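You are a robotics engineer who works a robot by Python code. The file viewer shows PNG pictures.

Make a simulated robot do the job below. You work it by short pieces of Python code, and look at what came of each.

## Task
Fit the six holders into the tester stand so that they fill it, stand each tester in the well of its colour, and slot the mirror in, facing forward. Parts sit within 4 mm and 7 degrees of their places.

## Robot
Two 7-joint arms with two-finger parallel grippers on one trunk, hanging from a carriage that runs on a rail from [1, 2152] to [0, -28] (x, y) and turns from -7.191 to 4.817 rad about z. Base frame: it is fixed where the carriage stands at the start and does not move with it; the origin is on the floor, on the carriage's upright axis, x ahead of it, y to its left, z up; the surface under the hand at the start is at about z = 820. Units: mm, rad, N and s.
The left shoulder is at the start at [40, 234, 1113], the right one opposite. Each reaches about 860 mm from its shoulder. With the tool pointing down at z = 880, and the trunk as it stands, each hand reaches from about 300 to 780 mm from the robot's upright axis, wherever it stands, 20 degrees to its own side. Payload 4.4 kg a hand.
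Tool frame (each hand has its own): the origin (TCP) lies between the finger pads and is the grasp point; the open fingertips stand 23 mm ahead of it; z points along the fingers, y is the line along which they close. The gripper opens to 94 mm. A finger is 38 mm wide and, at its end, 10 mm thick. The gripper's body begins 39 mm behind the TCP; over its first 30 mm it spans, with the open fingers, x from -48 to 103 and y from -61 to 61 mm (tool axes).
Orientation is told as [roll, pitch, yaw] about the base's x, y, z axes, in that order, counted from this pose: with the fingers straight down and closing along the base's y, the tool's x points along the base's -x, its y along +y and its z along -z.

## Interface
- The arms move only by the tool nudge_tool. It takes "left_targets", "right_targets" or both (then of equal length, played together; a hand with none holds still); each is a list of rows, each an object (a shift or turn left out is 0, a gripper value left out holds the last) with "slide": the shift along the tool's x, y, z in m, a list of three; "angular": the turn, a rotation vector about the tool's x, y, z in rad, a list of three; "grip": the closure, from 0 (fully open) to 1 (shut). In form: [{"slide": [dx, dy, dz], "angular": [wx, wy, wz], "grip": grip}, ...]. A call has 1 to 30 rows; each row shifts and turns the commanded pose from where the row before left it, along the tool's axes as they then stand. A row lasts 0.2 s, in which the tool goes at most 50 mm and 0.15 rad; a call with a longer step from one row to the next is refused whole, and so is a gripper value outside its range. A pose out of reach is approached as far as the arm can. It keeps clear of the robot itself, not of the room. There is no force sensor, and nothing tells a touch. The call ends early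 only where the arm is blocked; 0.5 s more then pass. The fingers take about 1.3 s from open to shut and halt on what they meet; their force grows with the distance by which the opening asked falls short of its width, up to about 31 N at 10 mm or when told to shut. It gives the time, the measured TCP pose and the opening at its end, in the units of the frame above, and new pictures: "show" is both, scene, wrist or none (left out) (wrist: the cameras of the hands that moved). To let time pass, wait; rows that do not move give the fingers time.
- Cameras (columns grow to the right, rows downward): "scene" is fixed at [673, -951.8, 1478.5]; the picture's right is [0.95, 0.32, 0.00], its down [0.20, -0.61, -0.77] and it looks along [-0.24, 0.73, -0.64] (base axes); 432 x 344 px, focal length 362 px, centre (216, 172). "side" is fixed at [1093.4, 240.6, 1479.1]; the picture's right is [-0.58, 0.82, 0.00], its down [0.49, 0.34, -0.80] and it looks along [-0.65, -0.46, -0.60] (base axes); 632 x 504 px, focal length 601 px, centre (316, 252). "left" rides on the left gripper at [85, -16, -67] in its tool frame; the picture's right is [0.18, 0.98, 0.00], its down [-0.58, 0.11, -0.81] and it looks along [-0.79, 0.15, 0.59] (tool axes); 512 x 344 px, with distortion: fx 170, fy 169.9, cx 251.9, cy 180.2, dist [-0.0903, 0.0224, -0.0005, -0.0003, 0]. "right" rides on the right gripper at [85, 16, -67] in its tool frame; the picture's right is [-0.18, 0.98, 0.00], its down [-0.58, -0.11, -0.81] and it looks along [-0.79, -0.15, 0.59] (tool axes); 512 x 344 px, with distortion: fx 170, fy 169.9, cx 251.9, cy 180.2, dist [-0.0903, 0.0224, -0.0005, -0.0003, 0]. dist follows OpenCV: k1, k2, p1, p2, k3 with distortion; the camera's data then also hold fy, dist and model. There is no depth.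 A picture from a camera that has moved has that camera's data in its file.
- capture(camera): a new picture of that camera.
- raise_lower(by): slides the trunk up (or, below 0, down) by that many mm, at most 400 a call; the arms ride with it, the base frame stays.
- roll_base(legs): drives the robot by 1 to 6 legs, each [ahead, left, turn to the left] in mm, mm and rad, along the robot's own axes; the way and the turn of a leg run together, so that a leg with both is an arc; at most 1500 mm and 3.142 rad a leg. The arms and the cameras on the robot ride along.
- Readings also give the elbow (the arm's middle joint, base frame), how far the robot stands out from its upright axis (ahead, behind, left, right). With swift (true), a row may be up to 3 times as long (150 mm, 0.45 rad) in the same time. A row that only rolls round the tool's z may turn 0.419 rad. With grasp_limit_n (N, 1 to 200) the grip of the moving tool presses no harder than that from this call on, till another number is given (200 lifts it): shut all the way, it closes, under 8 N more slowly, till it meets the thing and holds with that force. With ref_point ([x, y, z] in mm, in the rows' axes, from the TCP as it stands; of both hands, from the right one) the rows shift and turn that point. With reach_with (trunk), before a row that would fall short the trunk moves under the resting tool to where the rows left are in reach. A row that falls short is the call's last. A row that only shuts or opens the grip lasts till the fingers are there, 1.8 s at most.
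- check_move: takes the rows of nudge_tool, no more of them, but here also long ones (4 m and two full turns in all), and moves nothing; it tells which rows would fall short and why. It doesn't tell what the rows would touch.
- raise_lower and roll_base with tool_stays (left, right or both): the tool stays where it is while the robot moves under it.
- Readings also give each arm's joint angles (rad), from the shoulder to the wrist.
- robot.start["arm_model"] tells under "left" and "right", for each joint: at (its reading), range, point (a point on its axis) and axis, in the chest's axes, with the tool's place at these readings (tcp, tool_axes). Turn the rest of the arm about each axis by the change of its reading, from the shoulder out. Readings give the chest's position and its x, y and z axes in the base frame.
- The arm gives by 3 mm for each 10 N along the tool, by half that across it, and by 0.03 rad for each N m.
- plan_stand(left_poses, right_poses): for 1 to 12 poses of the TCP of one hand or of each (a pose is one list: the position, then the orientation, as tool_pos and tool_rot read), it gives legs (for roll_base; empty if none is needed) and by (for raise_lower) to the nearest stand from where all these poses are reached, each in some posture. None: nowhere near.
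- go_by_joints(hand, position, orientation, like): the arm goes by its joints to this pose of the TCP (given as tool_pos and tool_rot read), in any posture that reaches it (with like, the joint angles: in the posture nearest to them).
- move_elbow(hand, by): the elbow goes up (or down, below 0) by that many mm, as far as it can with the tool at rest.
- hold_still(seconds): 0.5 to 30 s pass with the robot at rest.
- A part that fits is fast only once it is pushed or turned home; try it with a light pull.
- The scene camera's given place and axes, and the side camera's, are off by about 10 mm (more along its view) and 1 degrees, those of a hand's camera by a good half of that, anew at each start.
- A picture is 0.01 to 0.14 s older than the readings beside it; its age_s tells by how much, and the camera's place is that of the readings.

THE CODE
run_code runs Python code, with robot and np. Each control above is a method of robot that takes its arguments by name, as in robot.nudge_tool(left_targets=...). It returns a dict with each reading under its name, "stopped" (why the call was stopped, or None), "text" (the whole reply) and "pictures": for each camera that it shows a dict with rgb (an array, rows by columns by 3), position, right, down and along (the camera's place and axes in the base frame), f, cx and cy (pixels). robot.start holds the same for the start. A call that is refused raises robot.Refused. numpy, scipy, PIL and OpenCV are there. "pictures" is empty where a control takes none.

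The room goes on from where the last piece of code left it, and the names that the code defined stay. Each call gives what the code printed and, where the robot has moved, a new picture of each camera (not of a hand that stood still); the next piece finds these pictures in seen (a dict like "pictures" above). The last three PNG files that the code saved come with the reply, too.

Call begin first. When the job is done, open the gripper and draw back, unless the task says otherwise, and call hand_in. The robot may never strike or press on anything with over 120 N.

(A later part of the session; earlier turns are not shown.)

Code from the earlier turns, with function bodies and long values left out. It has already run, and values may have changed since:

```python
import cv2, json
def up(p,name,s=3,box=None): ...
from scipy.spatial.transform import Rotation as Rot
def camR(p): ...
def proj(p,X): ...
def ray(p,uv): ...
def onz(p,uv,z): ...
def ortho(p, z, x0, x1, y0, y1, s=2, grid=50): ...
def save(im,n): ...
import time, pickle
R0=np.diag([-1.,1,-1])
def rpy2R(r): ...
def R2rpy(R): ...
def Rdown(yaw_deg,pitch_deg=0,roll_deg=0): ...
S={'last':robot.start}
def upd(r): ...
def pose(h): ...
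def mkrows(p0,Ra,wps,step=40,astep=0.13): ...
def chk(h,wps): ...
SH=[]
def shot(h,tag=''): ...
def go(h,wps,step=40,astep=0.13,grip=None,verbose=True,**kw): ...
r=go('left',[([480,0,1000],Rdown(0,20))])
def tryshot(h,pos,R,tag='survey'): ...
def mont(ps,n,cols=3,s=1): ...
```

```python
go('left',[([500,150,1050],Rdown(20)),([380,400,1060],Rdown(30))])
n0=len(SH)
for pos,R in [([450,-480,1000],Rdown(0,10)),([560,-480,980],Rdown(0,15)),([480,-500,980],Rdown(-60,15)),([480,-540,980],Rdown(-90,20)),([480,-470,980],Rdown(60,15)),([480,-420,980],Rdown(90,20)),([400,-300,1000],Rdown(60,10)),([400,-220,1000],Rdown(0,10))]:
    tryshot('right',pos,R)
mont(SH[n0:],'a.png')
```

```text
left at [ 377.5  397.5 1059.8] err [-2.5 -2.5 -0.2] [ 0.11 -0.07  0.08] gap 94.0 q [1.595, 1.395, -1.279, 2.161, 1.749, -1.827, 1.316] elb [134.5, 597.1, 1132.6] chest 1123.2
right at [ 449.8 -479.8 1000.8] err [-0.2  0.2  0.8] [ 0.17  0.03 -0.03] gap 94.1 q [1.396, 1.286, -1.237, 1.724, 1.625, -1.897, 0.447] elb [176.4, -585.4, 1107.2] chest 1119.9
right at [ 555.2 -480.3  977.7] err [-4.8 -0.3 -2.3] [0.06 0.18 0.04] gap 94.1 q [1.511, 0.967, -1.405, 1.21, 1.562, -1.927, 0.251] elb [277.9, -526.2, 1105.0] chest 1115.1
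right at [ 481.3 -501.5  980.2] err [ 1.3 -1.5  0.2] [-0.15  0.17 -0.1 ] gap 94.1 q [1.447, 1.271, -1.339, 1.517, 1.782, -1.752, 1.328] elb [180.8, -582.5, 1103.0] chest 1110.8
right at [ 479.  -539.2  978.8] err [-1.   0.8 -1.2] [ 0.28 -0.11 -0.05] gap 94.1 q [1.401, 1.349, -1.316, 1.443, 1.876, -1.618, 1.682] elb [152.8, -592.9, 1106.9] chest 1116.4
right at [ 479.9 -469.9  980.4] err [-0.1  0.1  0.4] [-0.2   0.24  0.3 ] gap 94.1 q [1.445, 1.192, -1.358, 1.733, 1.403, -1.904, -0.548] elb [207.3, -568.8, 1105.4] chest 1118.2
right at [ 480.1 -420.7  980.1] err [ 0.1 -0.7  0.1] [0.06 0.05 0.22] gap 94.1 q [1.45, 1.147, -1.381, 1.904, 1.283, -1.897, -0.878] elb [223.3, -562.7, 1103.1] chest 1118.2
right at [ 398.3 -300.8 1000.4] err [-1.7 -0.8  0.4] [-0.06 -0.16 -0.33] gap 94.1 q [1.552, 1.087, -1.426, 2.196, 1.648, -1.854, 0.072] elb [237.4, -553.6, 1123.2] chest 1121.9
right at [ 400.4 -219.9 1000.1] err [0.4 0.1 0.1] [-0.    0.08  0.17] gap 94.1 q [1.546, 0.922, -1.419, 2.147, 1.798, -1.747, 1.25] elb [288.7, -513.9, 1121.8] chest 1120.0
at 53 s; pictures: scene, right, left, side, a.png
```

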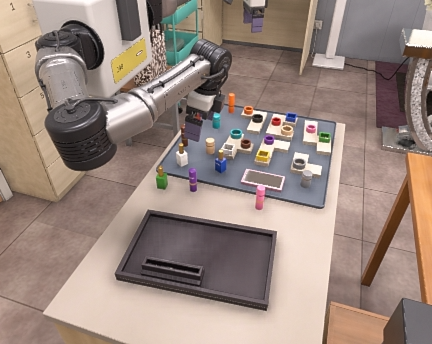

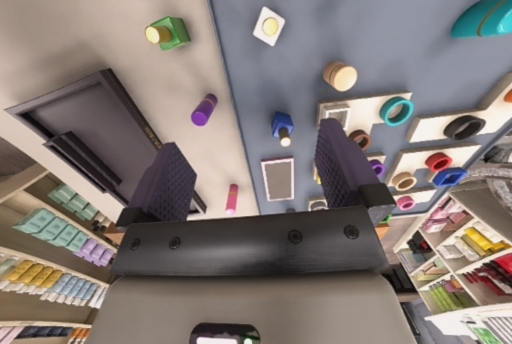

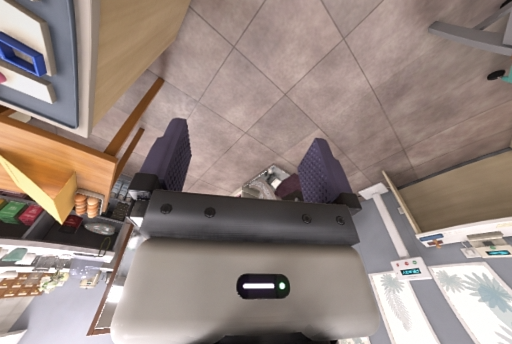

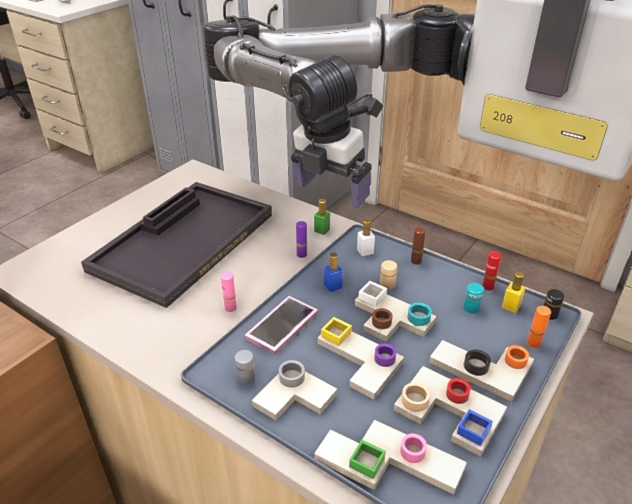

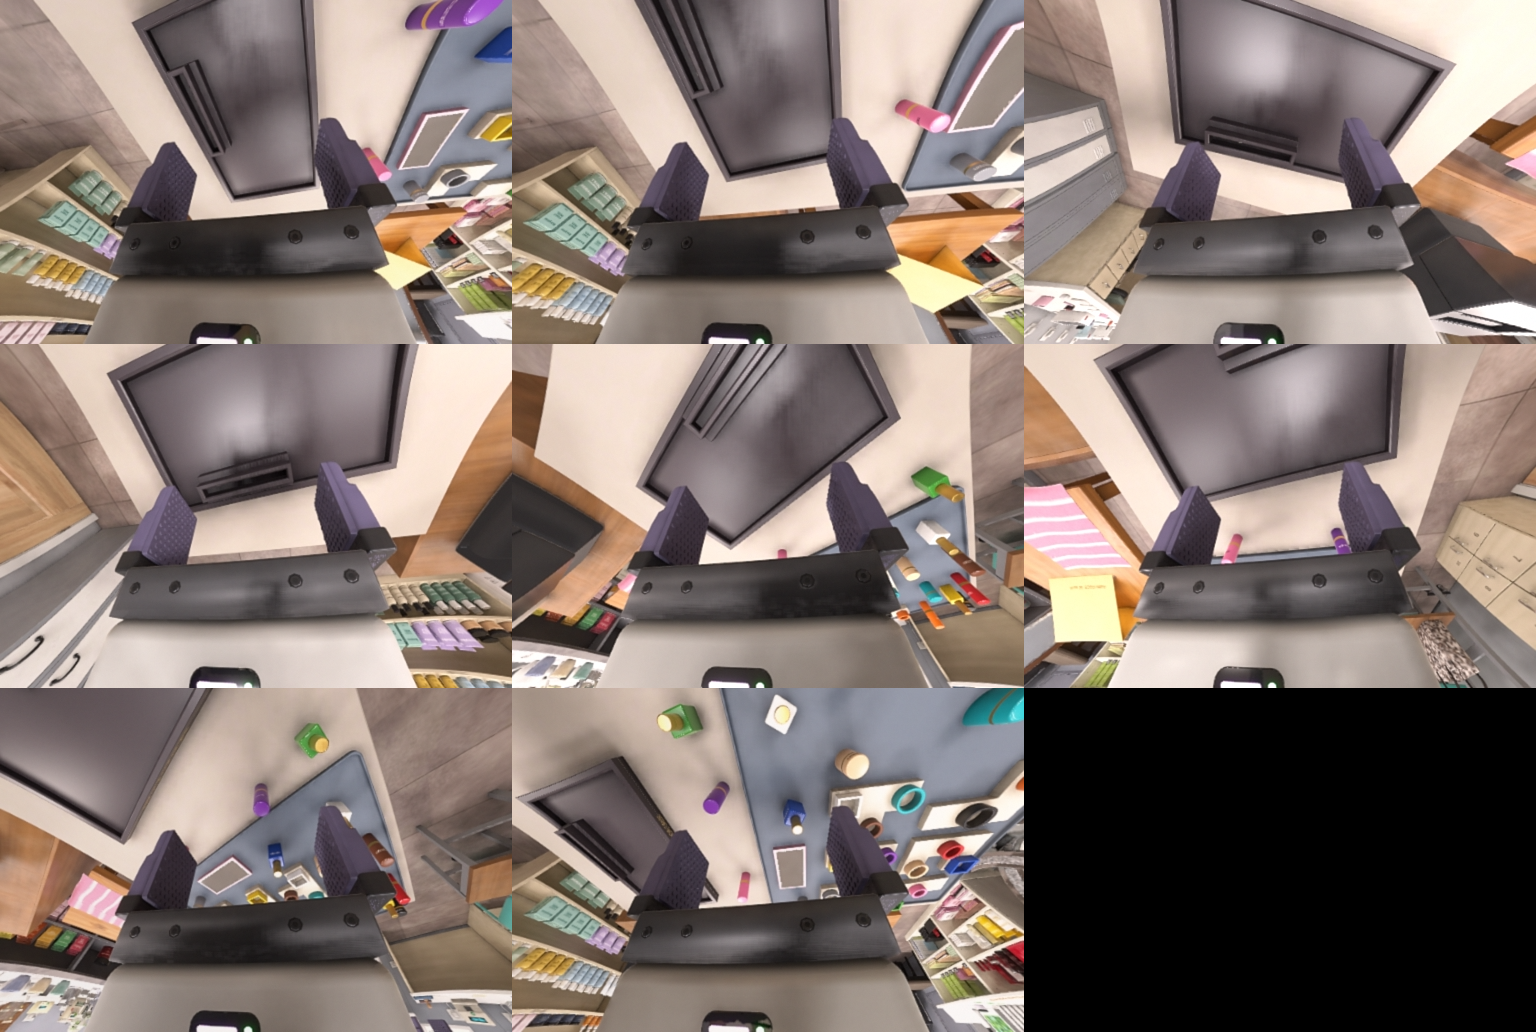

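```python
n0=len(SH)
for pos,R in [([500,-100,990],Rdown(0,15)),([600,-130,975],Rdown(0,10)),([660,0,975],Rdown(10,5)),([560,40,975],Rdown(10,10)),([530,0,980],Rdown(60,10)),([540,-60,980],Rdown(100,15)),([480,-40,990],Rdown(170,10)),([400,0,1000],Rdown(170,10)),([380,60,1000],Rdown(90,15)),([390,60,1000],Rdown(20,15)),([380,-120,1000],Rdown(0,15)),([540,-80,980],Rdown(-55,10))]:
    p=tryshot('right',pos,R)
    if p: print('   settled',p['tp']-pos)
mont(SH[n0:],'a.png')
```

```text
right at [ 501.4 -101.2  989.5] err [ 1.4 -1.2 -0.5] [-0.11  0.24 -0.2 ] gap 94.1 q [1.543, 0.49, -1.443, 1.651, 1.803, -1.789, 1.203] elb [383.7, -385.1, 1110.7] chest 1114.9
   settled [ 1.6 -0.2  0.8]
right at [ 599.6 -130.2  973.6] err [-0.4 -0.2 -1.4] [-0.06  0.2   0.18] gap 94.1 q [1.548, 0.419, -1.478, 1.292, 1.663, -1.759, 0.887] elb [392.1, -358.6, 1108.8] chest 1116.7
   settled [-0.9 -0.1 -1.1]
right at [660.3   2.8 975. ] err [0.3 2.8 0. ] [-0.2   0.12 -0.07] gap 94.1 q [1.571, -0.028, -1.477, 0.717, 1.546, -1.71, 0.572] elb [412.3, -189.4, 1120.0] chest 1116.7
   settled [0.  1.  0.2]
right at [559.4  37.9 974.8] err [-0.6 -2.1 -0.2] [-0.   -0.32  0.09] gap 94.1 q [1.545, 0.084, -1.478, 1.206, 1.655, -1.744, 0.96] elb [415.0, -233.6, 1114.2] chest 1118.4
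   settled [-0.3 -2.  -0.1]
right at [531.4  -0.9 979.1] err [ 1.4 -0.9 -0.9] [0.05 0.03 0.21] gap 94.1 q [1.59, 0.192, -1.552, 1.445, 1.623, -1.766, 0.208] elb [411.2, -274.3, 1133.4] chest 1123.0
   settled [ 1.3 -0.5 -0.9]
right at [540.1 -59.  980.4] err [0.1 1.  0.4] [-0.22 -0.15  0.18] gap 94.1 q [1.674, 0.309, -1.651, 1.58, 1.543, -1.754, -0.492] elb [405.7, -315.6, 1151.2] chest 1113.3
   settled [ 0.1  0.6 -0.7]
right at [477.3 -39.7 991.8] err [-2.7  0.3  1.8] [-0.25 -0.1   0.53] gap 94.1 q [1.676, 0.415, -1.595, 1.908, 1.491, -1.574, -1.487] elb [393.0, -354.7, 1155.8] chest 1116.0
   settled [-2.6  0.4  1.6]
right at [ 401.5   -1.7 1001.5] err [ 1.5 -1.7  1.5] [ 0.11  0.3  -0.17] gap 94.1 q [1.717, 0.318, -1.571, 2.065, 1.557, -1.6, -1.22] elb [403.2, -319.4, 1167.1] chest 1111.4
   settled [ 1.8 -2.   1.2]
right at [380.   63.8 999.8] err [ 0.   3.8 -0.2] [-0.18  0.11 -0.13] gap 94.1 q [1.745, 0.044, -1.627, 1.812, 1.78, -1.744, 0.19] elb [410.1, -220.3, 1179.5] chest 1116.1
   settled [ 0.2  3.9 -0.2]
right at [390.1  56.6 999.7] err [ 0.1 -3.4 -0.3] [ 0.31 -0.06 -0.13] gap 94.1 q [1.756, 0.136, -1.656, 1.758, 1.986, -1.557, 1.244] elb [407.9, -256.2, 1181.4] chest 1113.3
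   settled [ 0.1 -3.2 -0.3]
right at [ 379.1 -118.7 1000.3] err [-0.9  1.3  0.3] [0.11 0.07 0.2 ] gap 94.1 q [1.782, 0.653, -1.693, 2.114, 1.979, -1.524, 1.426] elb [350.9, -435.7, 1176.3] chest 1115.7
   settled [-2.1  1.4  0.5]
right at [542.6 -79.7 979.2] err [ 2.6  0.3 -0.8] [-0.25  0.1   0.09] gap 94.1 q [1.772, 0.469, -1.791, 1.593, 1.906, -1.365, 2.026] elb [379.8, -377.3, 1173.3] chest 1112.1
   settled [ 2.8  0.4 -0.7]
at 85 s; pictures: scene, right, side, a.png
```

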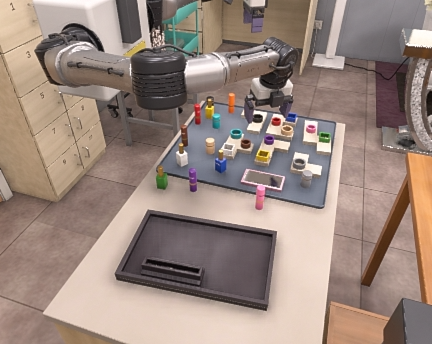

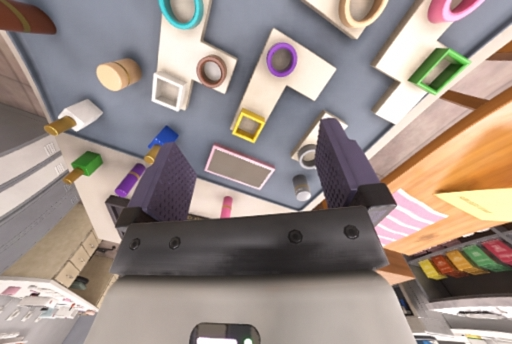

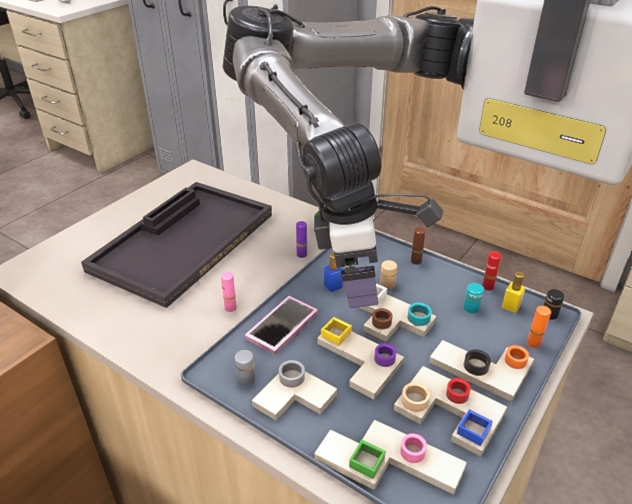

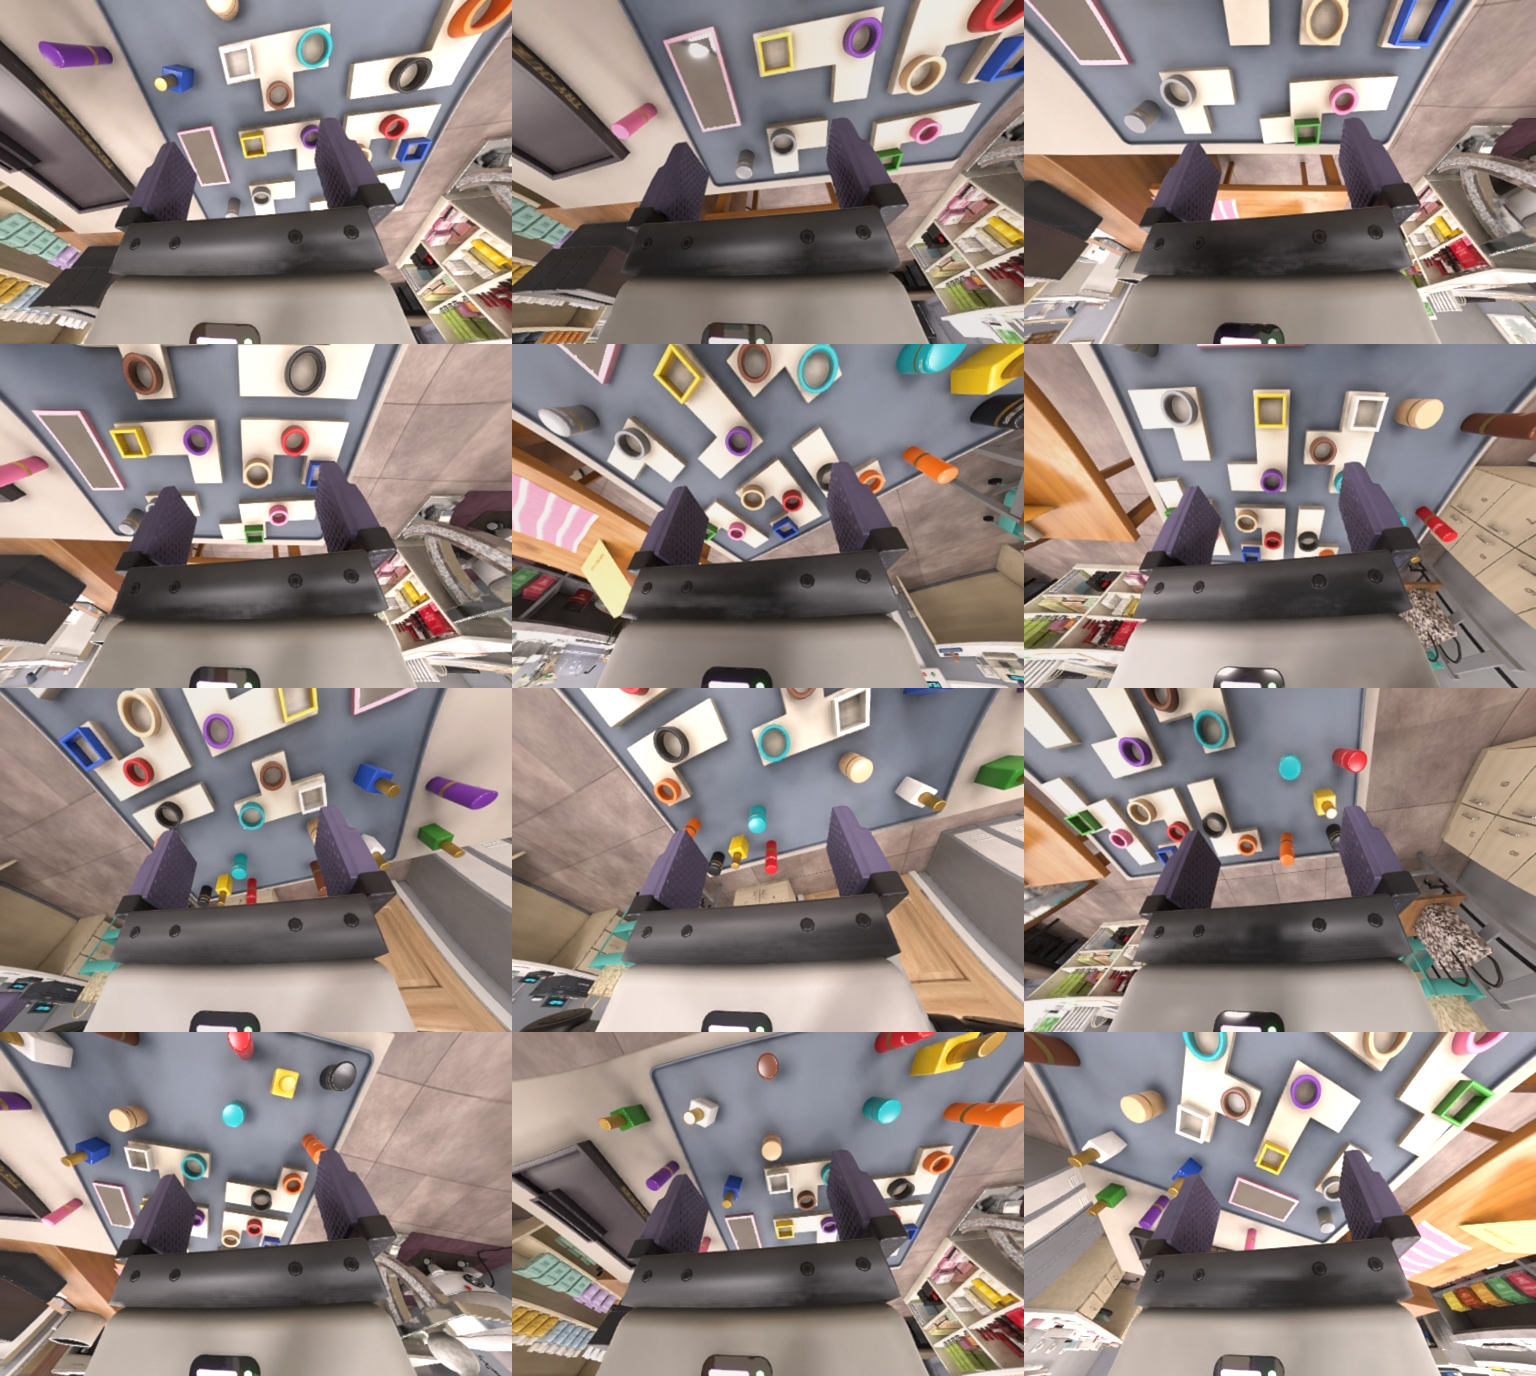

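```python
for i,p in enumerate(SH):
    if 'tp' in p:
        t=p['tR'].T@(p['position']-p['tp']); Rc=p['tR'].T@camR(p).T
        print(i,p['cam'],t.round(2),Rot.from_matrix(Rc).as_rotvec().round(4))
pickle.dump(SH,open('sh.pkl','wb'))
save(ortho(SH[3],840,280,780,-650,-250,2.5),'a.png')
save(ortho(SH[16],840,280,780,-650,-250,2.5),'b.png')
```

```text
2 left [ 83.8  -16.43 -65.52] [-0.7782 -0.6497  1.2758]
3 right [ 84.07  15.5  -67.12] [-0.6771 -0.8188  1.6134]
4 left [ 85.33 -15.43 -65.54] [-0.7801 -0.647   1.2753]
5 left [ 83.8  -17.13 -65.04] [-0.7807 -0.6473  1.2732]
6 left [ 82.86 -15.41 -67.16] [-0.7767 -0.646   1.2752]
7 left [ 83.28 -17.38 -65.2 ] [-0.78   -0.6468  1.2765]
8 left [ 85.39 -15.64 -65.71] [-0.7782 -0.6478  1.2769]
9 left [ 84.28 -15.6  -65.15] [-0.778  -0.6461  1.276 ]
10 left [ 84.58 -16.39 -65.82] [-0.7789 -0.6484  1.2749]
11 left [ 84.61 -15.12 -64.5 ] [-0.7795 -0.6448  1.2745]
12 left [ 84.11 -15.38 -65.89] [-0.7809 -0.6467  1.2731]
13 left [ 85.45 -15.71 -65.38] [-0.7797 -0.6451  1.276 ]
14 right [ 85.58  17.17 -65.5 ] [-0.6777 -0.8175  1.609 ]
15 right [ 85.98  17.13 -65.9 ] [-0.6758 -0.8171  1.6109]
16 right [ 88.31  16.32 -65.36] [-0.6784 -0.8143  1.6123]
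17 right [ 85.26  14.57 -66.3 ] [-0.6758 -0.8176  1.6108]
18 right [ 85.6   17.97 -67.35] [-0.6773 -0.8148  1.6111]
19 right [ 85.19  16.97 -66.63] [-0.6804 -0.8153  1.6129]
20 right [ 83.14  16.23 -66.59] [-0.6785 -0.8155  1.6113]
21 right [ 85.34  16.94 -66.32] [-0.6744 -0.8158  1.61  ]
22 right [ 87.17  16.83 -65.14] [-0.6791 -0.82    1.6102]
23 right [ 85.45  16.39 -66.57] [-0.6766 -0.8146  1.6092]
24 right [ 84.9   14.93 -66.82] [-0.6773 -0.8157  1.6073]
25 right [ 86.11  17.79 -66.51] [-0.6769 -0.8156  1.6095]
26 right [ 85.25  18.   -67.9 ] [-0.6781 -0.8191  1.6082]
27 right [ 84.25  17.27 -69.77] [-0.6779 -0.815   1.6103]
28 right [ 85.01  15.81 -66.91] [-0.6806 -0.8154  1.6135]
29 right [ 83.25  13.19 -66.4 ] [-0.6778 -0.817   1.6092]
30 right [ 85.38  16.98 -66.29] [-0.6783 -0.8181  1.6115]
31 right [ 85.47  17.97 -66.42] [-0.6782 -0.8143  1.6132]
32 right [ 83.12  16.82 -67.39] [-0.6763 -0.8153  1.6099]
33 right [ 85.76  14.02 -66.4 ] [-0.6767 -0.8168  1.6122]
at 85 s; pictures: a.png, b.png
```

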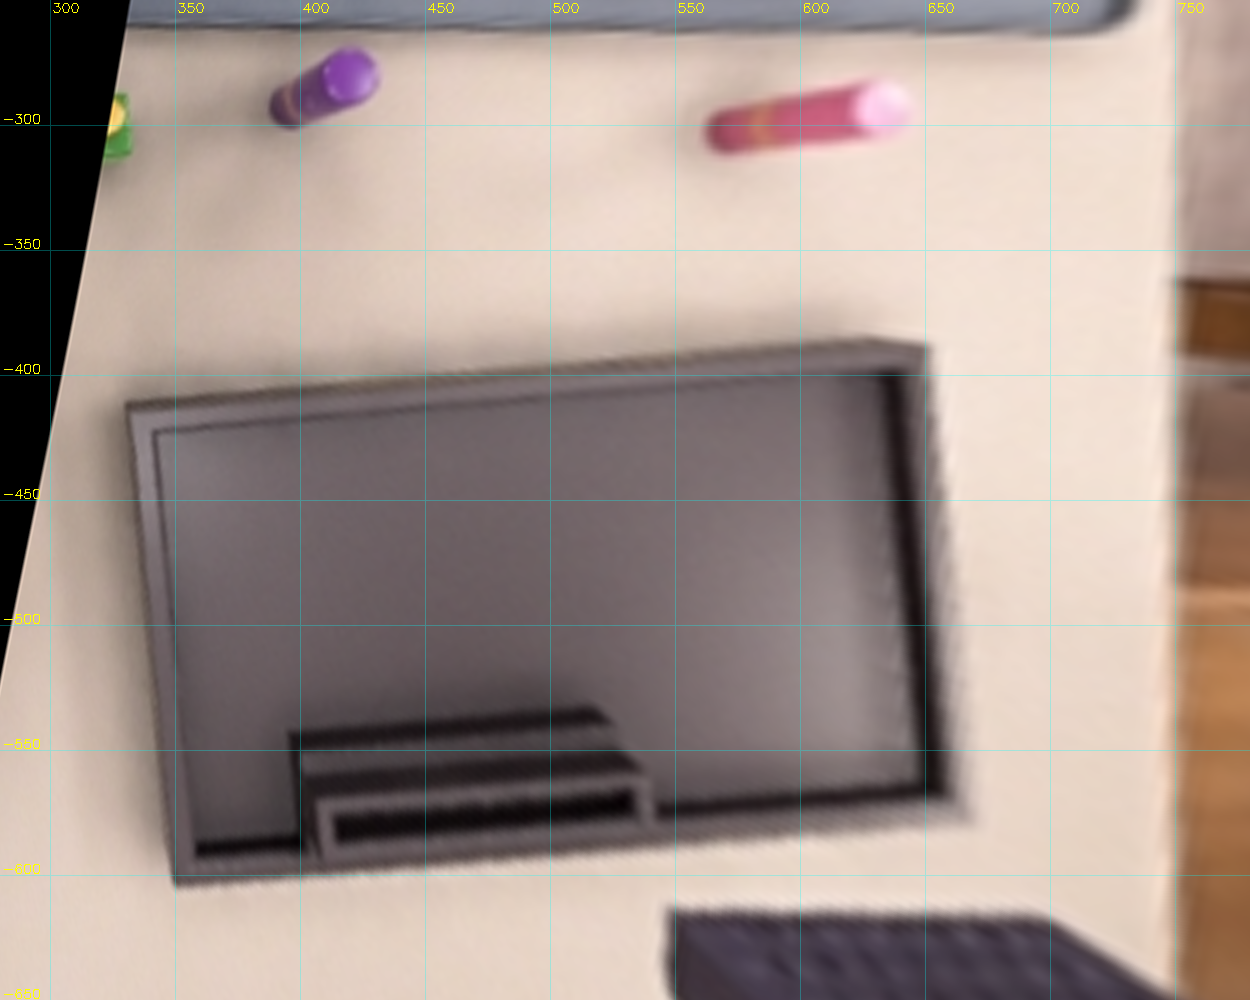

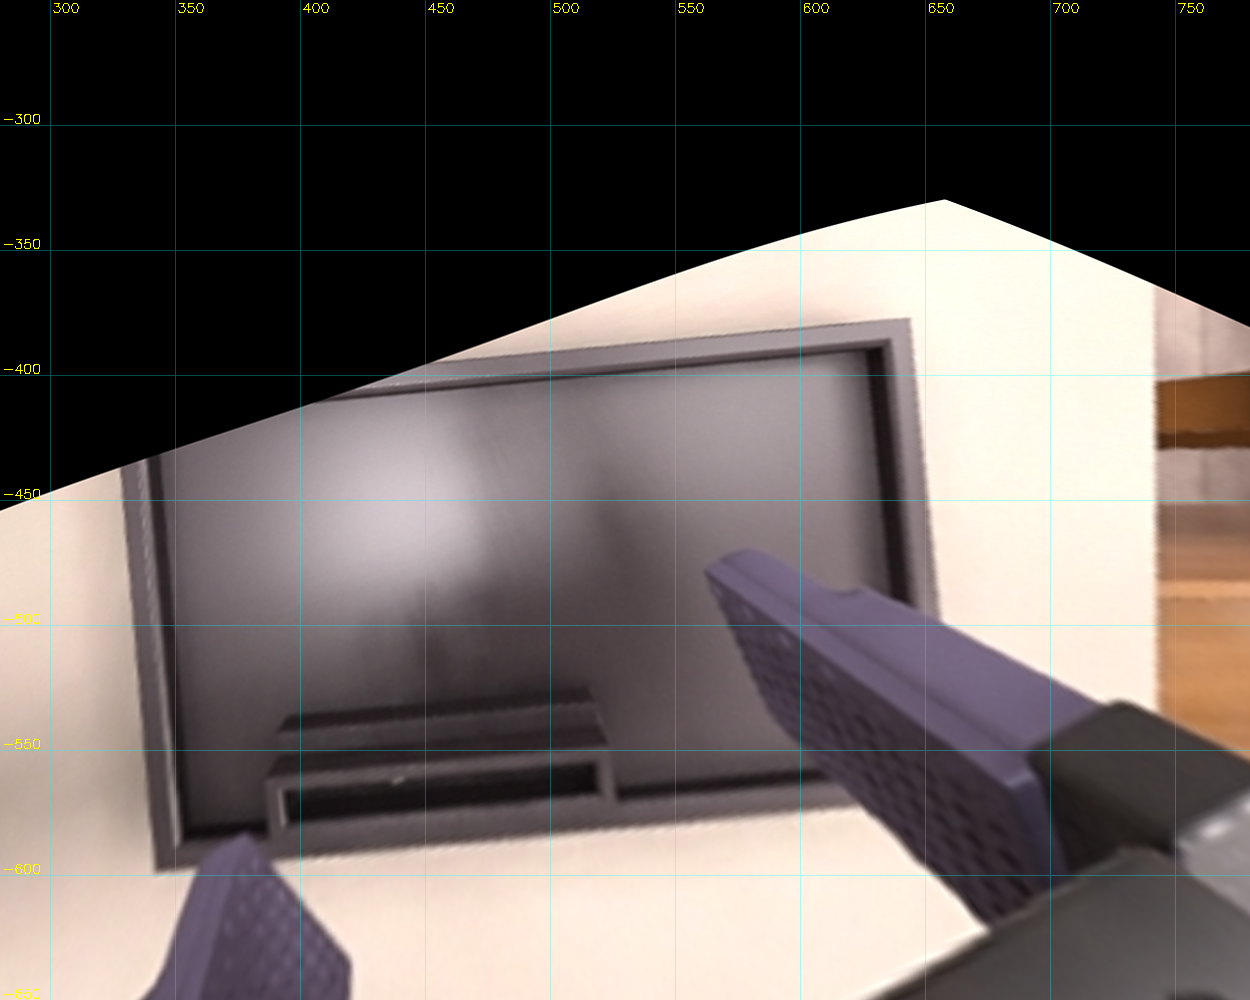

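```python
from scipy.optimize import least_squares
def gmask(cam):
    # gripper mask polygon (open fingers)
    m=np.zeros((344,512),np.uint8)
    if cam=='right':
        cv2.fillPoly(m,[np.array([[85,344],[108,275],[112,215],[130,195],[140,165],[165,138],[180,140],[200,175],[192,215],[320,203],[310,160],[318,115],[340,115],[385,182],[398,205],[385,225],[392,270],[420,344]])],1)
    else:
        cv2.fillPoly(m,[np.array([[105,344],[120,265],[138,235],[124,215],[127,175],[140,168],[150,140],[170,115],[190,115],[195,160],[185,188],[299,197],[295,165],[312,136],[328,136],[352,190],[364,205],[360,250],[385,344]])],1)
    return cv2.dilate(m,np.ones((5,5),np.uint8))
GM={c:gmask(c) for c in('left','right')}
W0={'orange':(443,122),'blue':(585,122),'red':(543,80),'pink':(655,78),'green':(697,38),'teal':(443,-30),'purple':(543,-30),'yellow':(543,-114)}
HUE={'orange':(7,17),'blue':(108,122),'red':(172,184),'pink':(155,170),'green':(45,68),'teal':(84,96),'purple':(130,145),'yellow':(21,30)}
obs=[]
for i,p in enumerate(SH):
    hsv=cv2.cvtColor(p['rgb'],cv2.COLOR_RGB2HSV).astype(int)
    for j,(c,xy) in enumerate(W0.items()):
        uv=proj(p,[xy[0],xy[1],842]); H,Wd=hsv.shape[:2]
        if not(15<uv[0]<Wd-15 and 15<uv[1]<H-15): continue
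        dist=np.linalg.norm(p['position']-[xy[0],xy[1],842])
        if p['cam'] in GM and (dist>380): continue
        h=hsv[...,0]; lo,hi=HUE[c]
        m=((((h>=lo)&(h<=hi))|((h+180>=lo)&(h+180<=hi)))&(hsv[...,1]>(70 if c=='pink' else 110))&(hsv[...,2]>40)).astype(np.uint8)
        n,lab,st,cen=cv2.connectedComponentsWithStats(m)
        best=None
        for k in range(1,n):
            if st[k,4]>25 and np.linalg.norm(cen[k]-uv)<14 and(best is None or st[k,4]>st[best,4]): best=k
        if best is None: continue
        b=(lab==best).astype(np.uint8)
        if p['cam'] in GM and (cv2.dilate(b,np.ones((3,3),np.uint8))*GM[p['cam']]).any(): continue
        if st[best,0]==0 or st[best,1]==0: continue
        hull=cv2.convexHull(np.argwhere(b)[:,::-1].astype(np.float32)); M=cv2.moments(hull)
        obs.append((i,j,M['m10']/M['m00'],M['m01']/M['m00']))
print(len(obs))
CAMS=['left','right','scene','side']
def corr(p,d):
    # d: translation (cam axes, mm), rotation (cam axes)
    R=camR(p); q=dict(p); q['position']=p['position']+R.T@d[:3]
    R2=(R.T@Rot.from_rotvec(d[3:6]).as_matrix()).T
    q['right'],q['down'],q['along']=R2; return q
def res(x):
    D=x[:24].reshape(4,6); X=x[24:].reshape(-1,3); out=[]
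    Q={i:corr(SH[i],D[CAMS.index(SH[i]['cam'])]) for i in set(o[0] for o in obs)}
    for i,j,u,v in obs: out+=list(proj(Q[i],X[j])-[u,v])
    out+=list((D/np.array([10,10,10,.02,.02,.02])).ravel()*0.5)
    return np.array(out)
x0=np.r_[np.zeros(24),np.array([[a,b,842] for a,b in W0.values()]).ravel()]
s=least_squares(res,x0,loss='soft_l1',f_scale=0.7,x_scale='jac')
print(s.x[:24].reshape(4,6).round(4)); print(dict(zip(W0,s.x[24:].reshape(-1,3).round(1).tolist()))); print(np.median(abs(s.fun)),np.std(s.fun))
DC=dict(zip(CAMS,s.x[:24].reshape(4,6)))
def C(p): return corr(p,DC[p['cam']])
save(ortho(C(SH[2]),834,380,780,-260,180,2.5),'a.png')
```

```text
92
[[-1.7327  3.4653 -9.5552  0.0004  0.0082  0.0188]
 [ 1.1635  2.4083  5.6349  0.0248  0.0052  0.0061]
 [ 9.2167  1.2729 -9.3285  0.0017  0.0015  0.0148]
 [-0.6219 -4.2177  6.8489 -0.0076 -0.0016 -0.0003]]
{'orange': [443.4, 128.1, 844.7], 'blue': [591.0, 128.0, 845.8], 'red': [549.1, 86.4, 844.8], 'pink': [666.5, 80.5, 843.6], 'green': [709.2, 41.7, 848.5], 'teal': [443.9, -25.1, 846.1], 'purple': [548.4, -25.6, 847.8], 'yellow': [547.7, -110.1, 841.7]}
0.3596935127152676 1.7829074988131235
at 85 s; pictures: a.png
```

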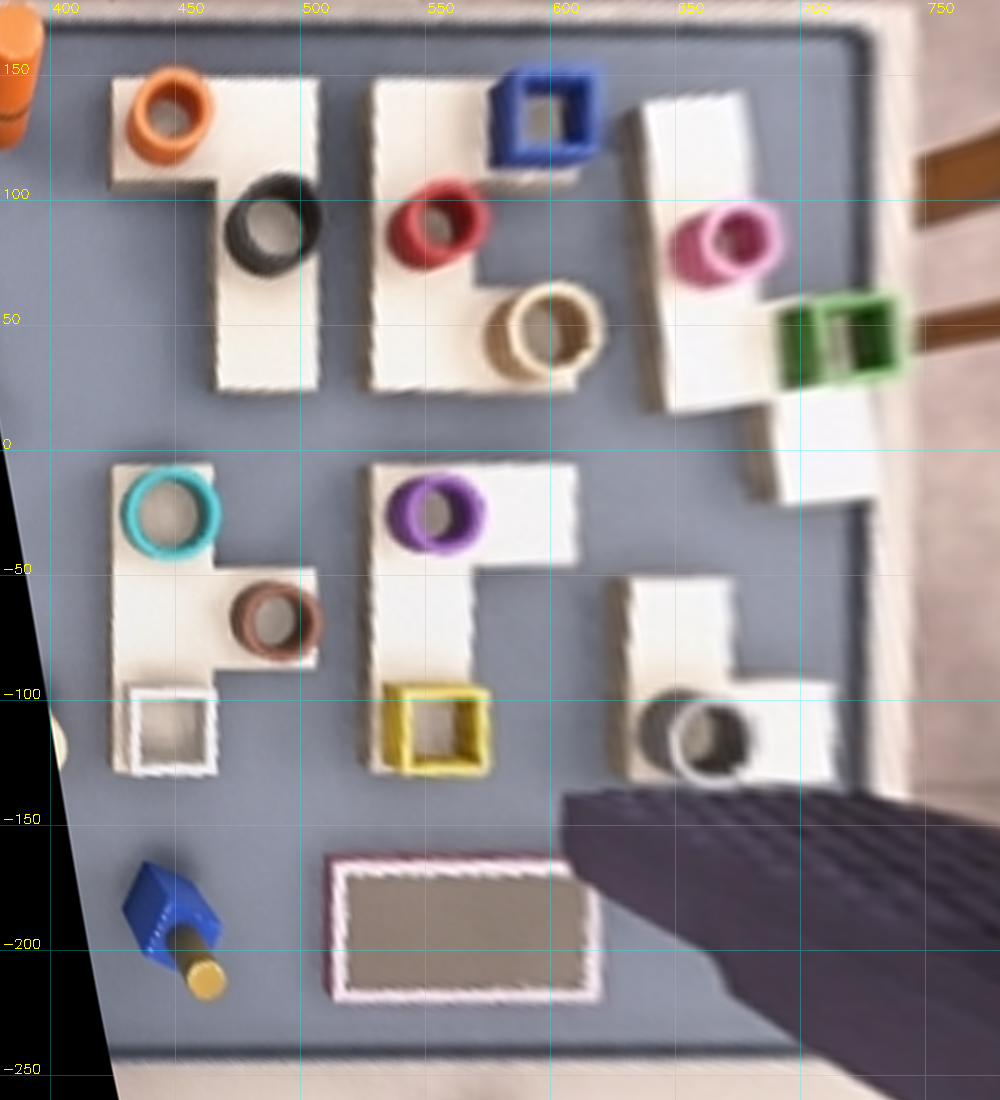

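```python
from scipy.ndimage import map_coordinates
# holders: cells (i along +x, j along +y as they lie), wells
HD={'A':dict(cells=[(0,0),(1,0),(1,-1),(1,-2)],wells={'orange':((0,0),'lip'),'black':((1,-1),'jar')}),
    'B':dict(cells=[(0,0),(0,1),(0,-1),(1,1),(1,-1)],wells={'red':((0,0),'lip'),'blue':((1,1),'sq'),'tan':((1,-1),'jar')}),
    'C':dict(cells=[(0,0),(0,1),(0,-1),(1,-1),(1,-2)],wells={'pink':((0,0),'lip'),'green':((1,-1),'sq')}),
    'D':dict(cells=[(0,0),(0,-1),(0,-2),(1,-1)],wells={'teal':((0,0),'jar'),'white':((0,-2),'sq'),'brown':((1,-1),'lip')}),
    'E':dict(cells=[(0,0),(1,0),(0,-1),(0,-2)],wells={'purple':((0,0),'lip'),'yellow':((0,-2),'sq')}),
    'F':dict(cells=[(0,0),(1,0),(0,1)],wells={'grey':((0,0),'jar')})}
M=dict(c=42.,g=1.,t=12.,h=15.,lipo=15.5,lipi=11.,jaro=18.5,jari=14.5,sqo=17.5,sqi=13.5)
for n,(x,y,a) in dict(A=(443.4,128,0),B=(548.7,86.3,0),C=(662,80,0.08),D=(443.8,-25.3,0),E=(548.5,-25.6,0),F=(654,-112,0)).items():
    M.update({n+'.x':x,n+'.y':y,n+'.z':837.,n+'.a':a,n+'.rx':0.,n+'.ry':0.})
M.update({'S.x':493.,'S.y':-488.,'S.z':843.,'S.a':0.075,'S.rx':0.,'S.ry':0.,'Sw':148.,'Sd':85.,'St':9.,'Sf':12.,'Kx':-42.,'Ky':-63.,'Kz':20.,'Kwo':62.,'Kdo':11.,'Kwi':57.,'Kdi':6.,'Bw':62.,'By':-43.,'Bz':0.})
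M.update({'M.x':566.,'M.y':-191.,'M.z':833.,'M.a':0.,'M.rx':0.,'M.ry':0.,'Mw':54.,'Md':28.,'Mt':8.,'Mf':5.})
def T(m,n):
    return Rot.from_euler('xyz',[0,0,m[n+'.a']]).as_matrix() if (m[n+'.rx']==0 and m[n+'.ry']==0) else Rot.from_rotvec([m[n+'.rx'],m[n+'.ry'],0]).as_matrix()@Rot.from_euler('z',m[n+'.a']).as_matrix(), np.array([m[n+'.x'],m[n+'.y'],m[n+'.z']])
def seg(a,b,n,lo=0.1,hi=0.9):
    a=np.array(a,float);b=np.array(b,float); s=np.linspace(lo,hi,n)[:,None]
    return a+(b-a)*s, np.tile((b-a)/np.linalg.norm(b-a),(n,1))
def rect(cx,cy,z,w,d,nw,nd):
    c=[(cx-w,cy-d,z),(cx+w,cy-d,z),(cx+w,cy+d,z),(cx-w,cy+d,z)]
    return [seg(c[k],c[(k+1)%4],nw if k%2==0 else nd) for k in range(4)]
def circ(cx,cy,z,r,n=24):
    a=np.arange(n)*2*np.pi/n
    return [(np.c_[cx+r*np.cos(a),cy+r*np.sin(a),np.full(n,z)],np.c_[-np.sin(a),np.cos(a),np.zeros(n)])]
def local_edges(m,n):
    E=[]
    if n in HD:
        cs=HD[n]['cells']; c=m['c']; hh=c/2-m['g']
        for (i,j) in cs:
            for (di,dj) in[(1,0),(0,1),(-1,0),(0,-1)]:
                if (i+di,j+dj) in cs: continue
                ctr=np.array([i*c+di*hh,j*c+dj*hh,0]); t=np.array([-dj,di,0])*hh
                E.append(seg(ctr-t,ctr+t,6))
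        for w,((i,j),ty) in HD[n]['wells'].items():
            if ty=='sq': E+=rect(i*c,j*c,m['h'],m['sqo'],m['sqo'],5,5)+rect(i*c,j*c,m['h'],m['sqi'],m['sqi'],4,4)
            else: E+=circ(i*c,j*c,m['h'],m[ty+'o'])+circ(i*c,j*c,m['h'],m[ty+'i'],18)
    elif n=='S':
        E+=rect(0,0,0,m['Sw'],m['Sd'],30,18)+rect(0,0,0,m['Sw']+m['St'],m['Sd']+m['St'],30,18)
        E+=rect(m['Kx'],m['Ky'],m['Kz'],m['Kwo'],m['Kdo'],12,3)+rect(m['Kx'],m['Ky'],m['Kz'],m['Kwi'],m['Kdi'],12,2)
    elif n=='M':
        E+=rect(0,0,0,m['Mw'],m['Md'],12,7)+rect(0,0,0,m['Mw']-m['Mf'],m['Md']-m['Mf'],12,7)
    return np.vstack([e[0] for e in E]),np.vstack([e[1] for e in E])
def edges(m,n):
    X,t=local_edges(m,n); R,o=T(m,n); return X@R.T+o,t@R.T
def solids(m,n):
    R,o=T(m,n); L=[]
    if n in HD:
        c=m['c']
        for (i,j) in HD[n]['cells']: L.append(('box',R,o,(i*c,j*c),(c/2-m['g'],c/2-m['g']),(-m['t'],-0.3)))
        for w,((i,j),ty) in HD[n]['wells'].items():
            L.append(('box' if ty=='sq' else 'cyl',R,o,(i*c,j*c),(m[ty+'o']+1,m[ty+'o']+1),(0,m['h']-0.3)))
    if n=='S':
        L.append(('box',R,o,(m['Kx'],m['Ky']),(m['Kwo']+1,m['Kdo']+1),(-10,m['Kz']-0.3)))
    return L
def occluded(X,cam,L):
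    occ=np.zeros(len(X),bool)
    for ty,R,o,c,hw,(z0,z1) in L:
        a=(X-o)@R; b=(cam-o)@R; d=b-a
        a=a-[c[0],c[1],0]
        with np.errstate(all='ignore'):
            t0=(z0-a[:,2])/d[:,2]; t1=(z1-a[:,2])/d[:,2]
            lo=np.maximum(np.minimum(t0,t1),1e-4); hi=np.minimum(np.maximum(t0,t1),1)
            if ty=='box':
                for k in(0,1):
                    t0=(-hw[k]-a[:,k])/d[:,k]; t1=(hw[k]-a[:,k])/d[:,k]
                    lo=np.maximum(lo,np.minimum(t0,t1)); hi=np.minimum(hi,np.maximum(t0,t1))
            else:
                A=d[:,0]**2+d[:,1]**2; B=a[:,0]*d[:,0]+a[:,1]*d[:,1]; Cc=a[:,0]**2+a[:,1]**2-hw[0]**2
                D=B*B-A*Cc; sq=np.sqrt(np.maximum(D,0))
                lo=np.maximum(lo,(-B-sq)/A); hi=np.where(D>0,np.minimum(hi,(-B+sq)/A),-1)
        occ|=hi>lo
    return occ
def find(p,q,X,t,L,rng,minscale=0.45,thr=8):
    uv=proj(q,X); u2=proj(q,X+t*0.5); d=u2-uv; sc=np.linalg.norm(d,axis=1)*2+1e-9
    n=np.c_[-d[:,1],d[:,0]]/(sc[:,None]/2); H,Wd=p['rgb'].shape[:2]
    cc=(X-q['position'])@camR(q).T
    ok=(uv[:,0]>4)&(uv[:,0]<Wd-5)&(uv[:,1]>4)&(uv[:,1]<H-5)&(cc[:,2]>10)&(np.hypot(cc[:,0],cc[:,1])<2.2*cc[:,2])
    ok&=q['f']/np.linalg.norm(cc,axis=1)>minscale
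    idx=np.where(ok)[0]
    mk=p.get('mask',GM.get(p['cam']))
    if mk is not None: idx=idx[mk[uv[idx,1].round().astype(int),uv[idx,0].round().astype(int)]==0]
    idx=idx[~occluded(X[idx],q['position'],L)]
    if len(idx)==0: return idx,None,None
    s=np.arange(-rng-0.75,rng+0.76,0.25); tt=np.c_[n[idx,1],-n[idx,0]]
    im=p['rgb'].astype(np.float32); prof=0
    for o in(-1,0,1):
        pts=(uv[idx,None]+s[None,:,None]*n[idx,None]+o*tt[:,None]).astype(np.float32)
        prof=prof+cv2.remap(im,pts[...,0],pts[...,1],cv2.INTER_CUBIC,borderMode=cv2.BORDER_REPLICATE)/3
    g=np.linalg.norm(prof[:,4:]-prof[:,:-4],axis=2); sg=s[2:-2]
    pk=np.zeros_like(g,bool); pk[:,1:-1]=(g[:,1:-1]>=g[:,:-2])&(g[:,1:-1]>g[:,2:])&(g[:,1:-1]>thr)
    score=np.where(pk,np.sqrt(g)*np.exp(-0.5*(sg/(rng*0.55))**2),0); k=score.argmax(1); r=np.arange(len(idx))
    good=score[r,k]>0; k=np.clip(k,1,len(sg)-2)
    den=g[r,k-1]-2*g[r,k]+g[r,k+1]; off=sg[k]+0.25*np.clip(0.5*(g[r,k-1]-g[r,k+1])/np.where(den<0,den,-1),-1,1)
    idx=idx[good]; return idx,uv[idx]+off[good,None]*n[idx],n[idx]
def draw(p,q,m,names,s=3,L=None,box=None):
    im=cv2.resize(p['rgb'],None,fx=s,fy=s,interpolation=cv2.INTER_CUBIC)
    L=L if L is not None else sum([solids(m,n) for n in names],[])
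    for n in names:
        X,t=edges(m,n); vis=~occluded(X,q['position'],L)
        for a,b in zip(proj(q,(X-t)[vis]),proj(q,(X+t)[vis])):
            if max(abs(a).max(),abs(b).max())<2000 and np.linalg.norm(a-b)<30:
                cv2.line(im,tuple((((a+.5)*s-.5)*16).astype(int)),tuple((((b+.5)*s-.5)*16).astype(int)),(0,255,0),1,cv2.LINE_AA,4)
    if box: im=im[box[1]*s:box[3]*s,box[0]*s:box[2]*s]
    return im
ALL=list('ABCDEFSM')
save(draw(SH[23],C(SH[23]),M,ALL,box=(0,0,512,220)),'a.png'); save(draw(SH[16],C(SH[16]),M,ALL,box=(0,0,512,220)),'b.png'); save(draw(SH[1],C(SH[1]),M,ALL,box=(70,170,570,504)),'c.png')
```

```text
at 85 s; pictures: a.png, b.png, c.png
```

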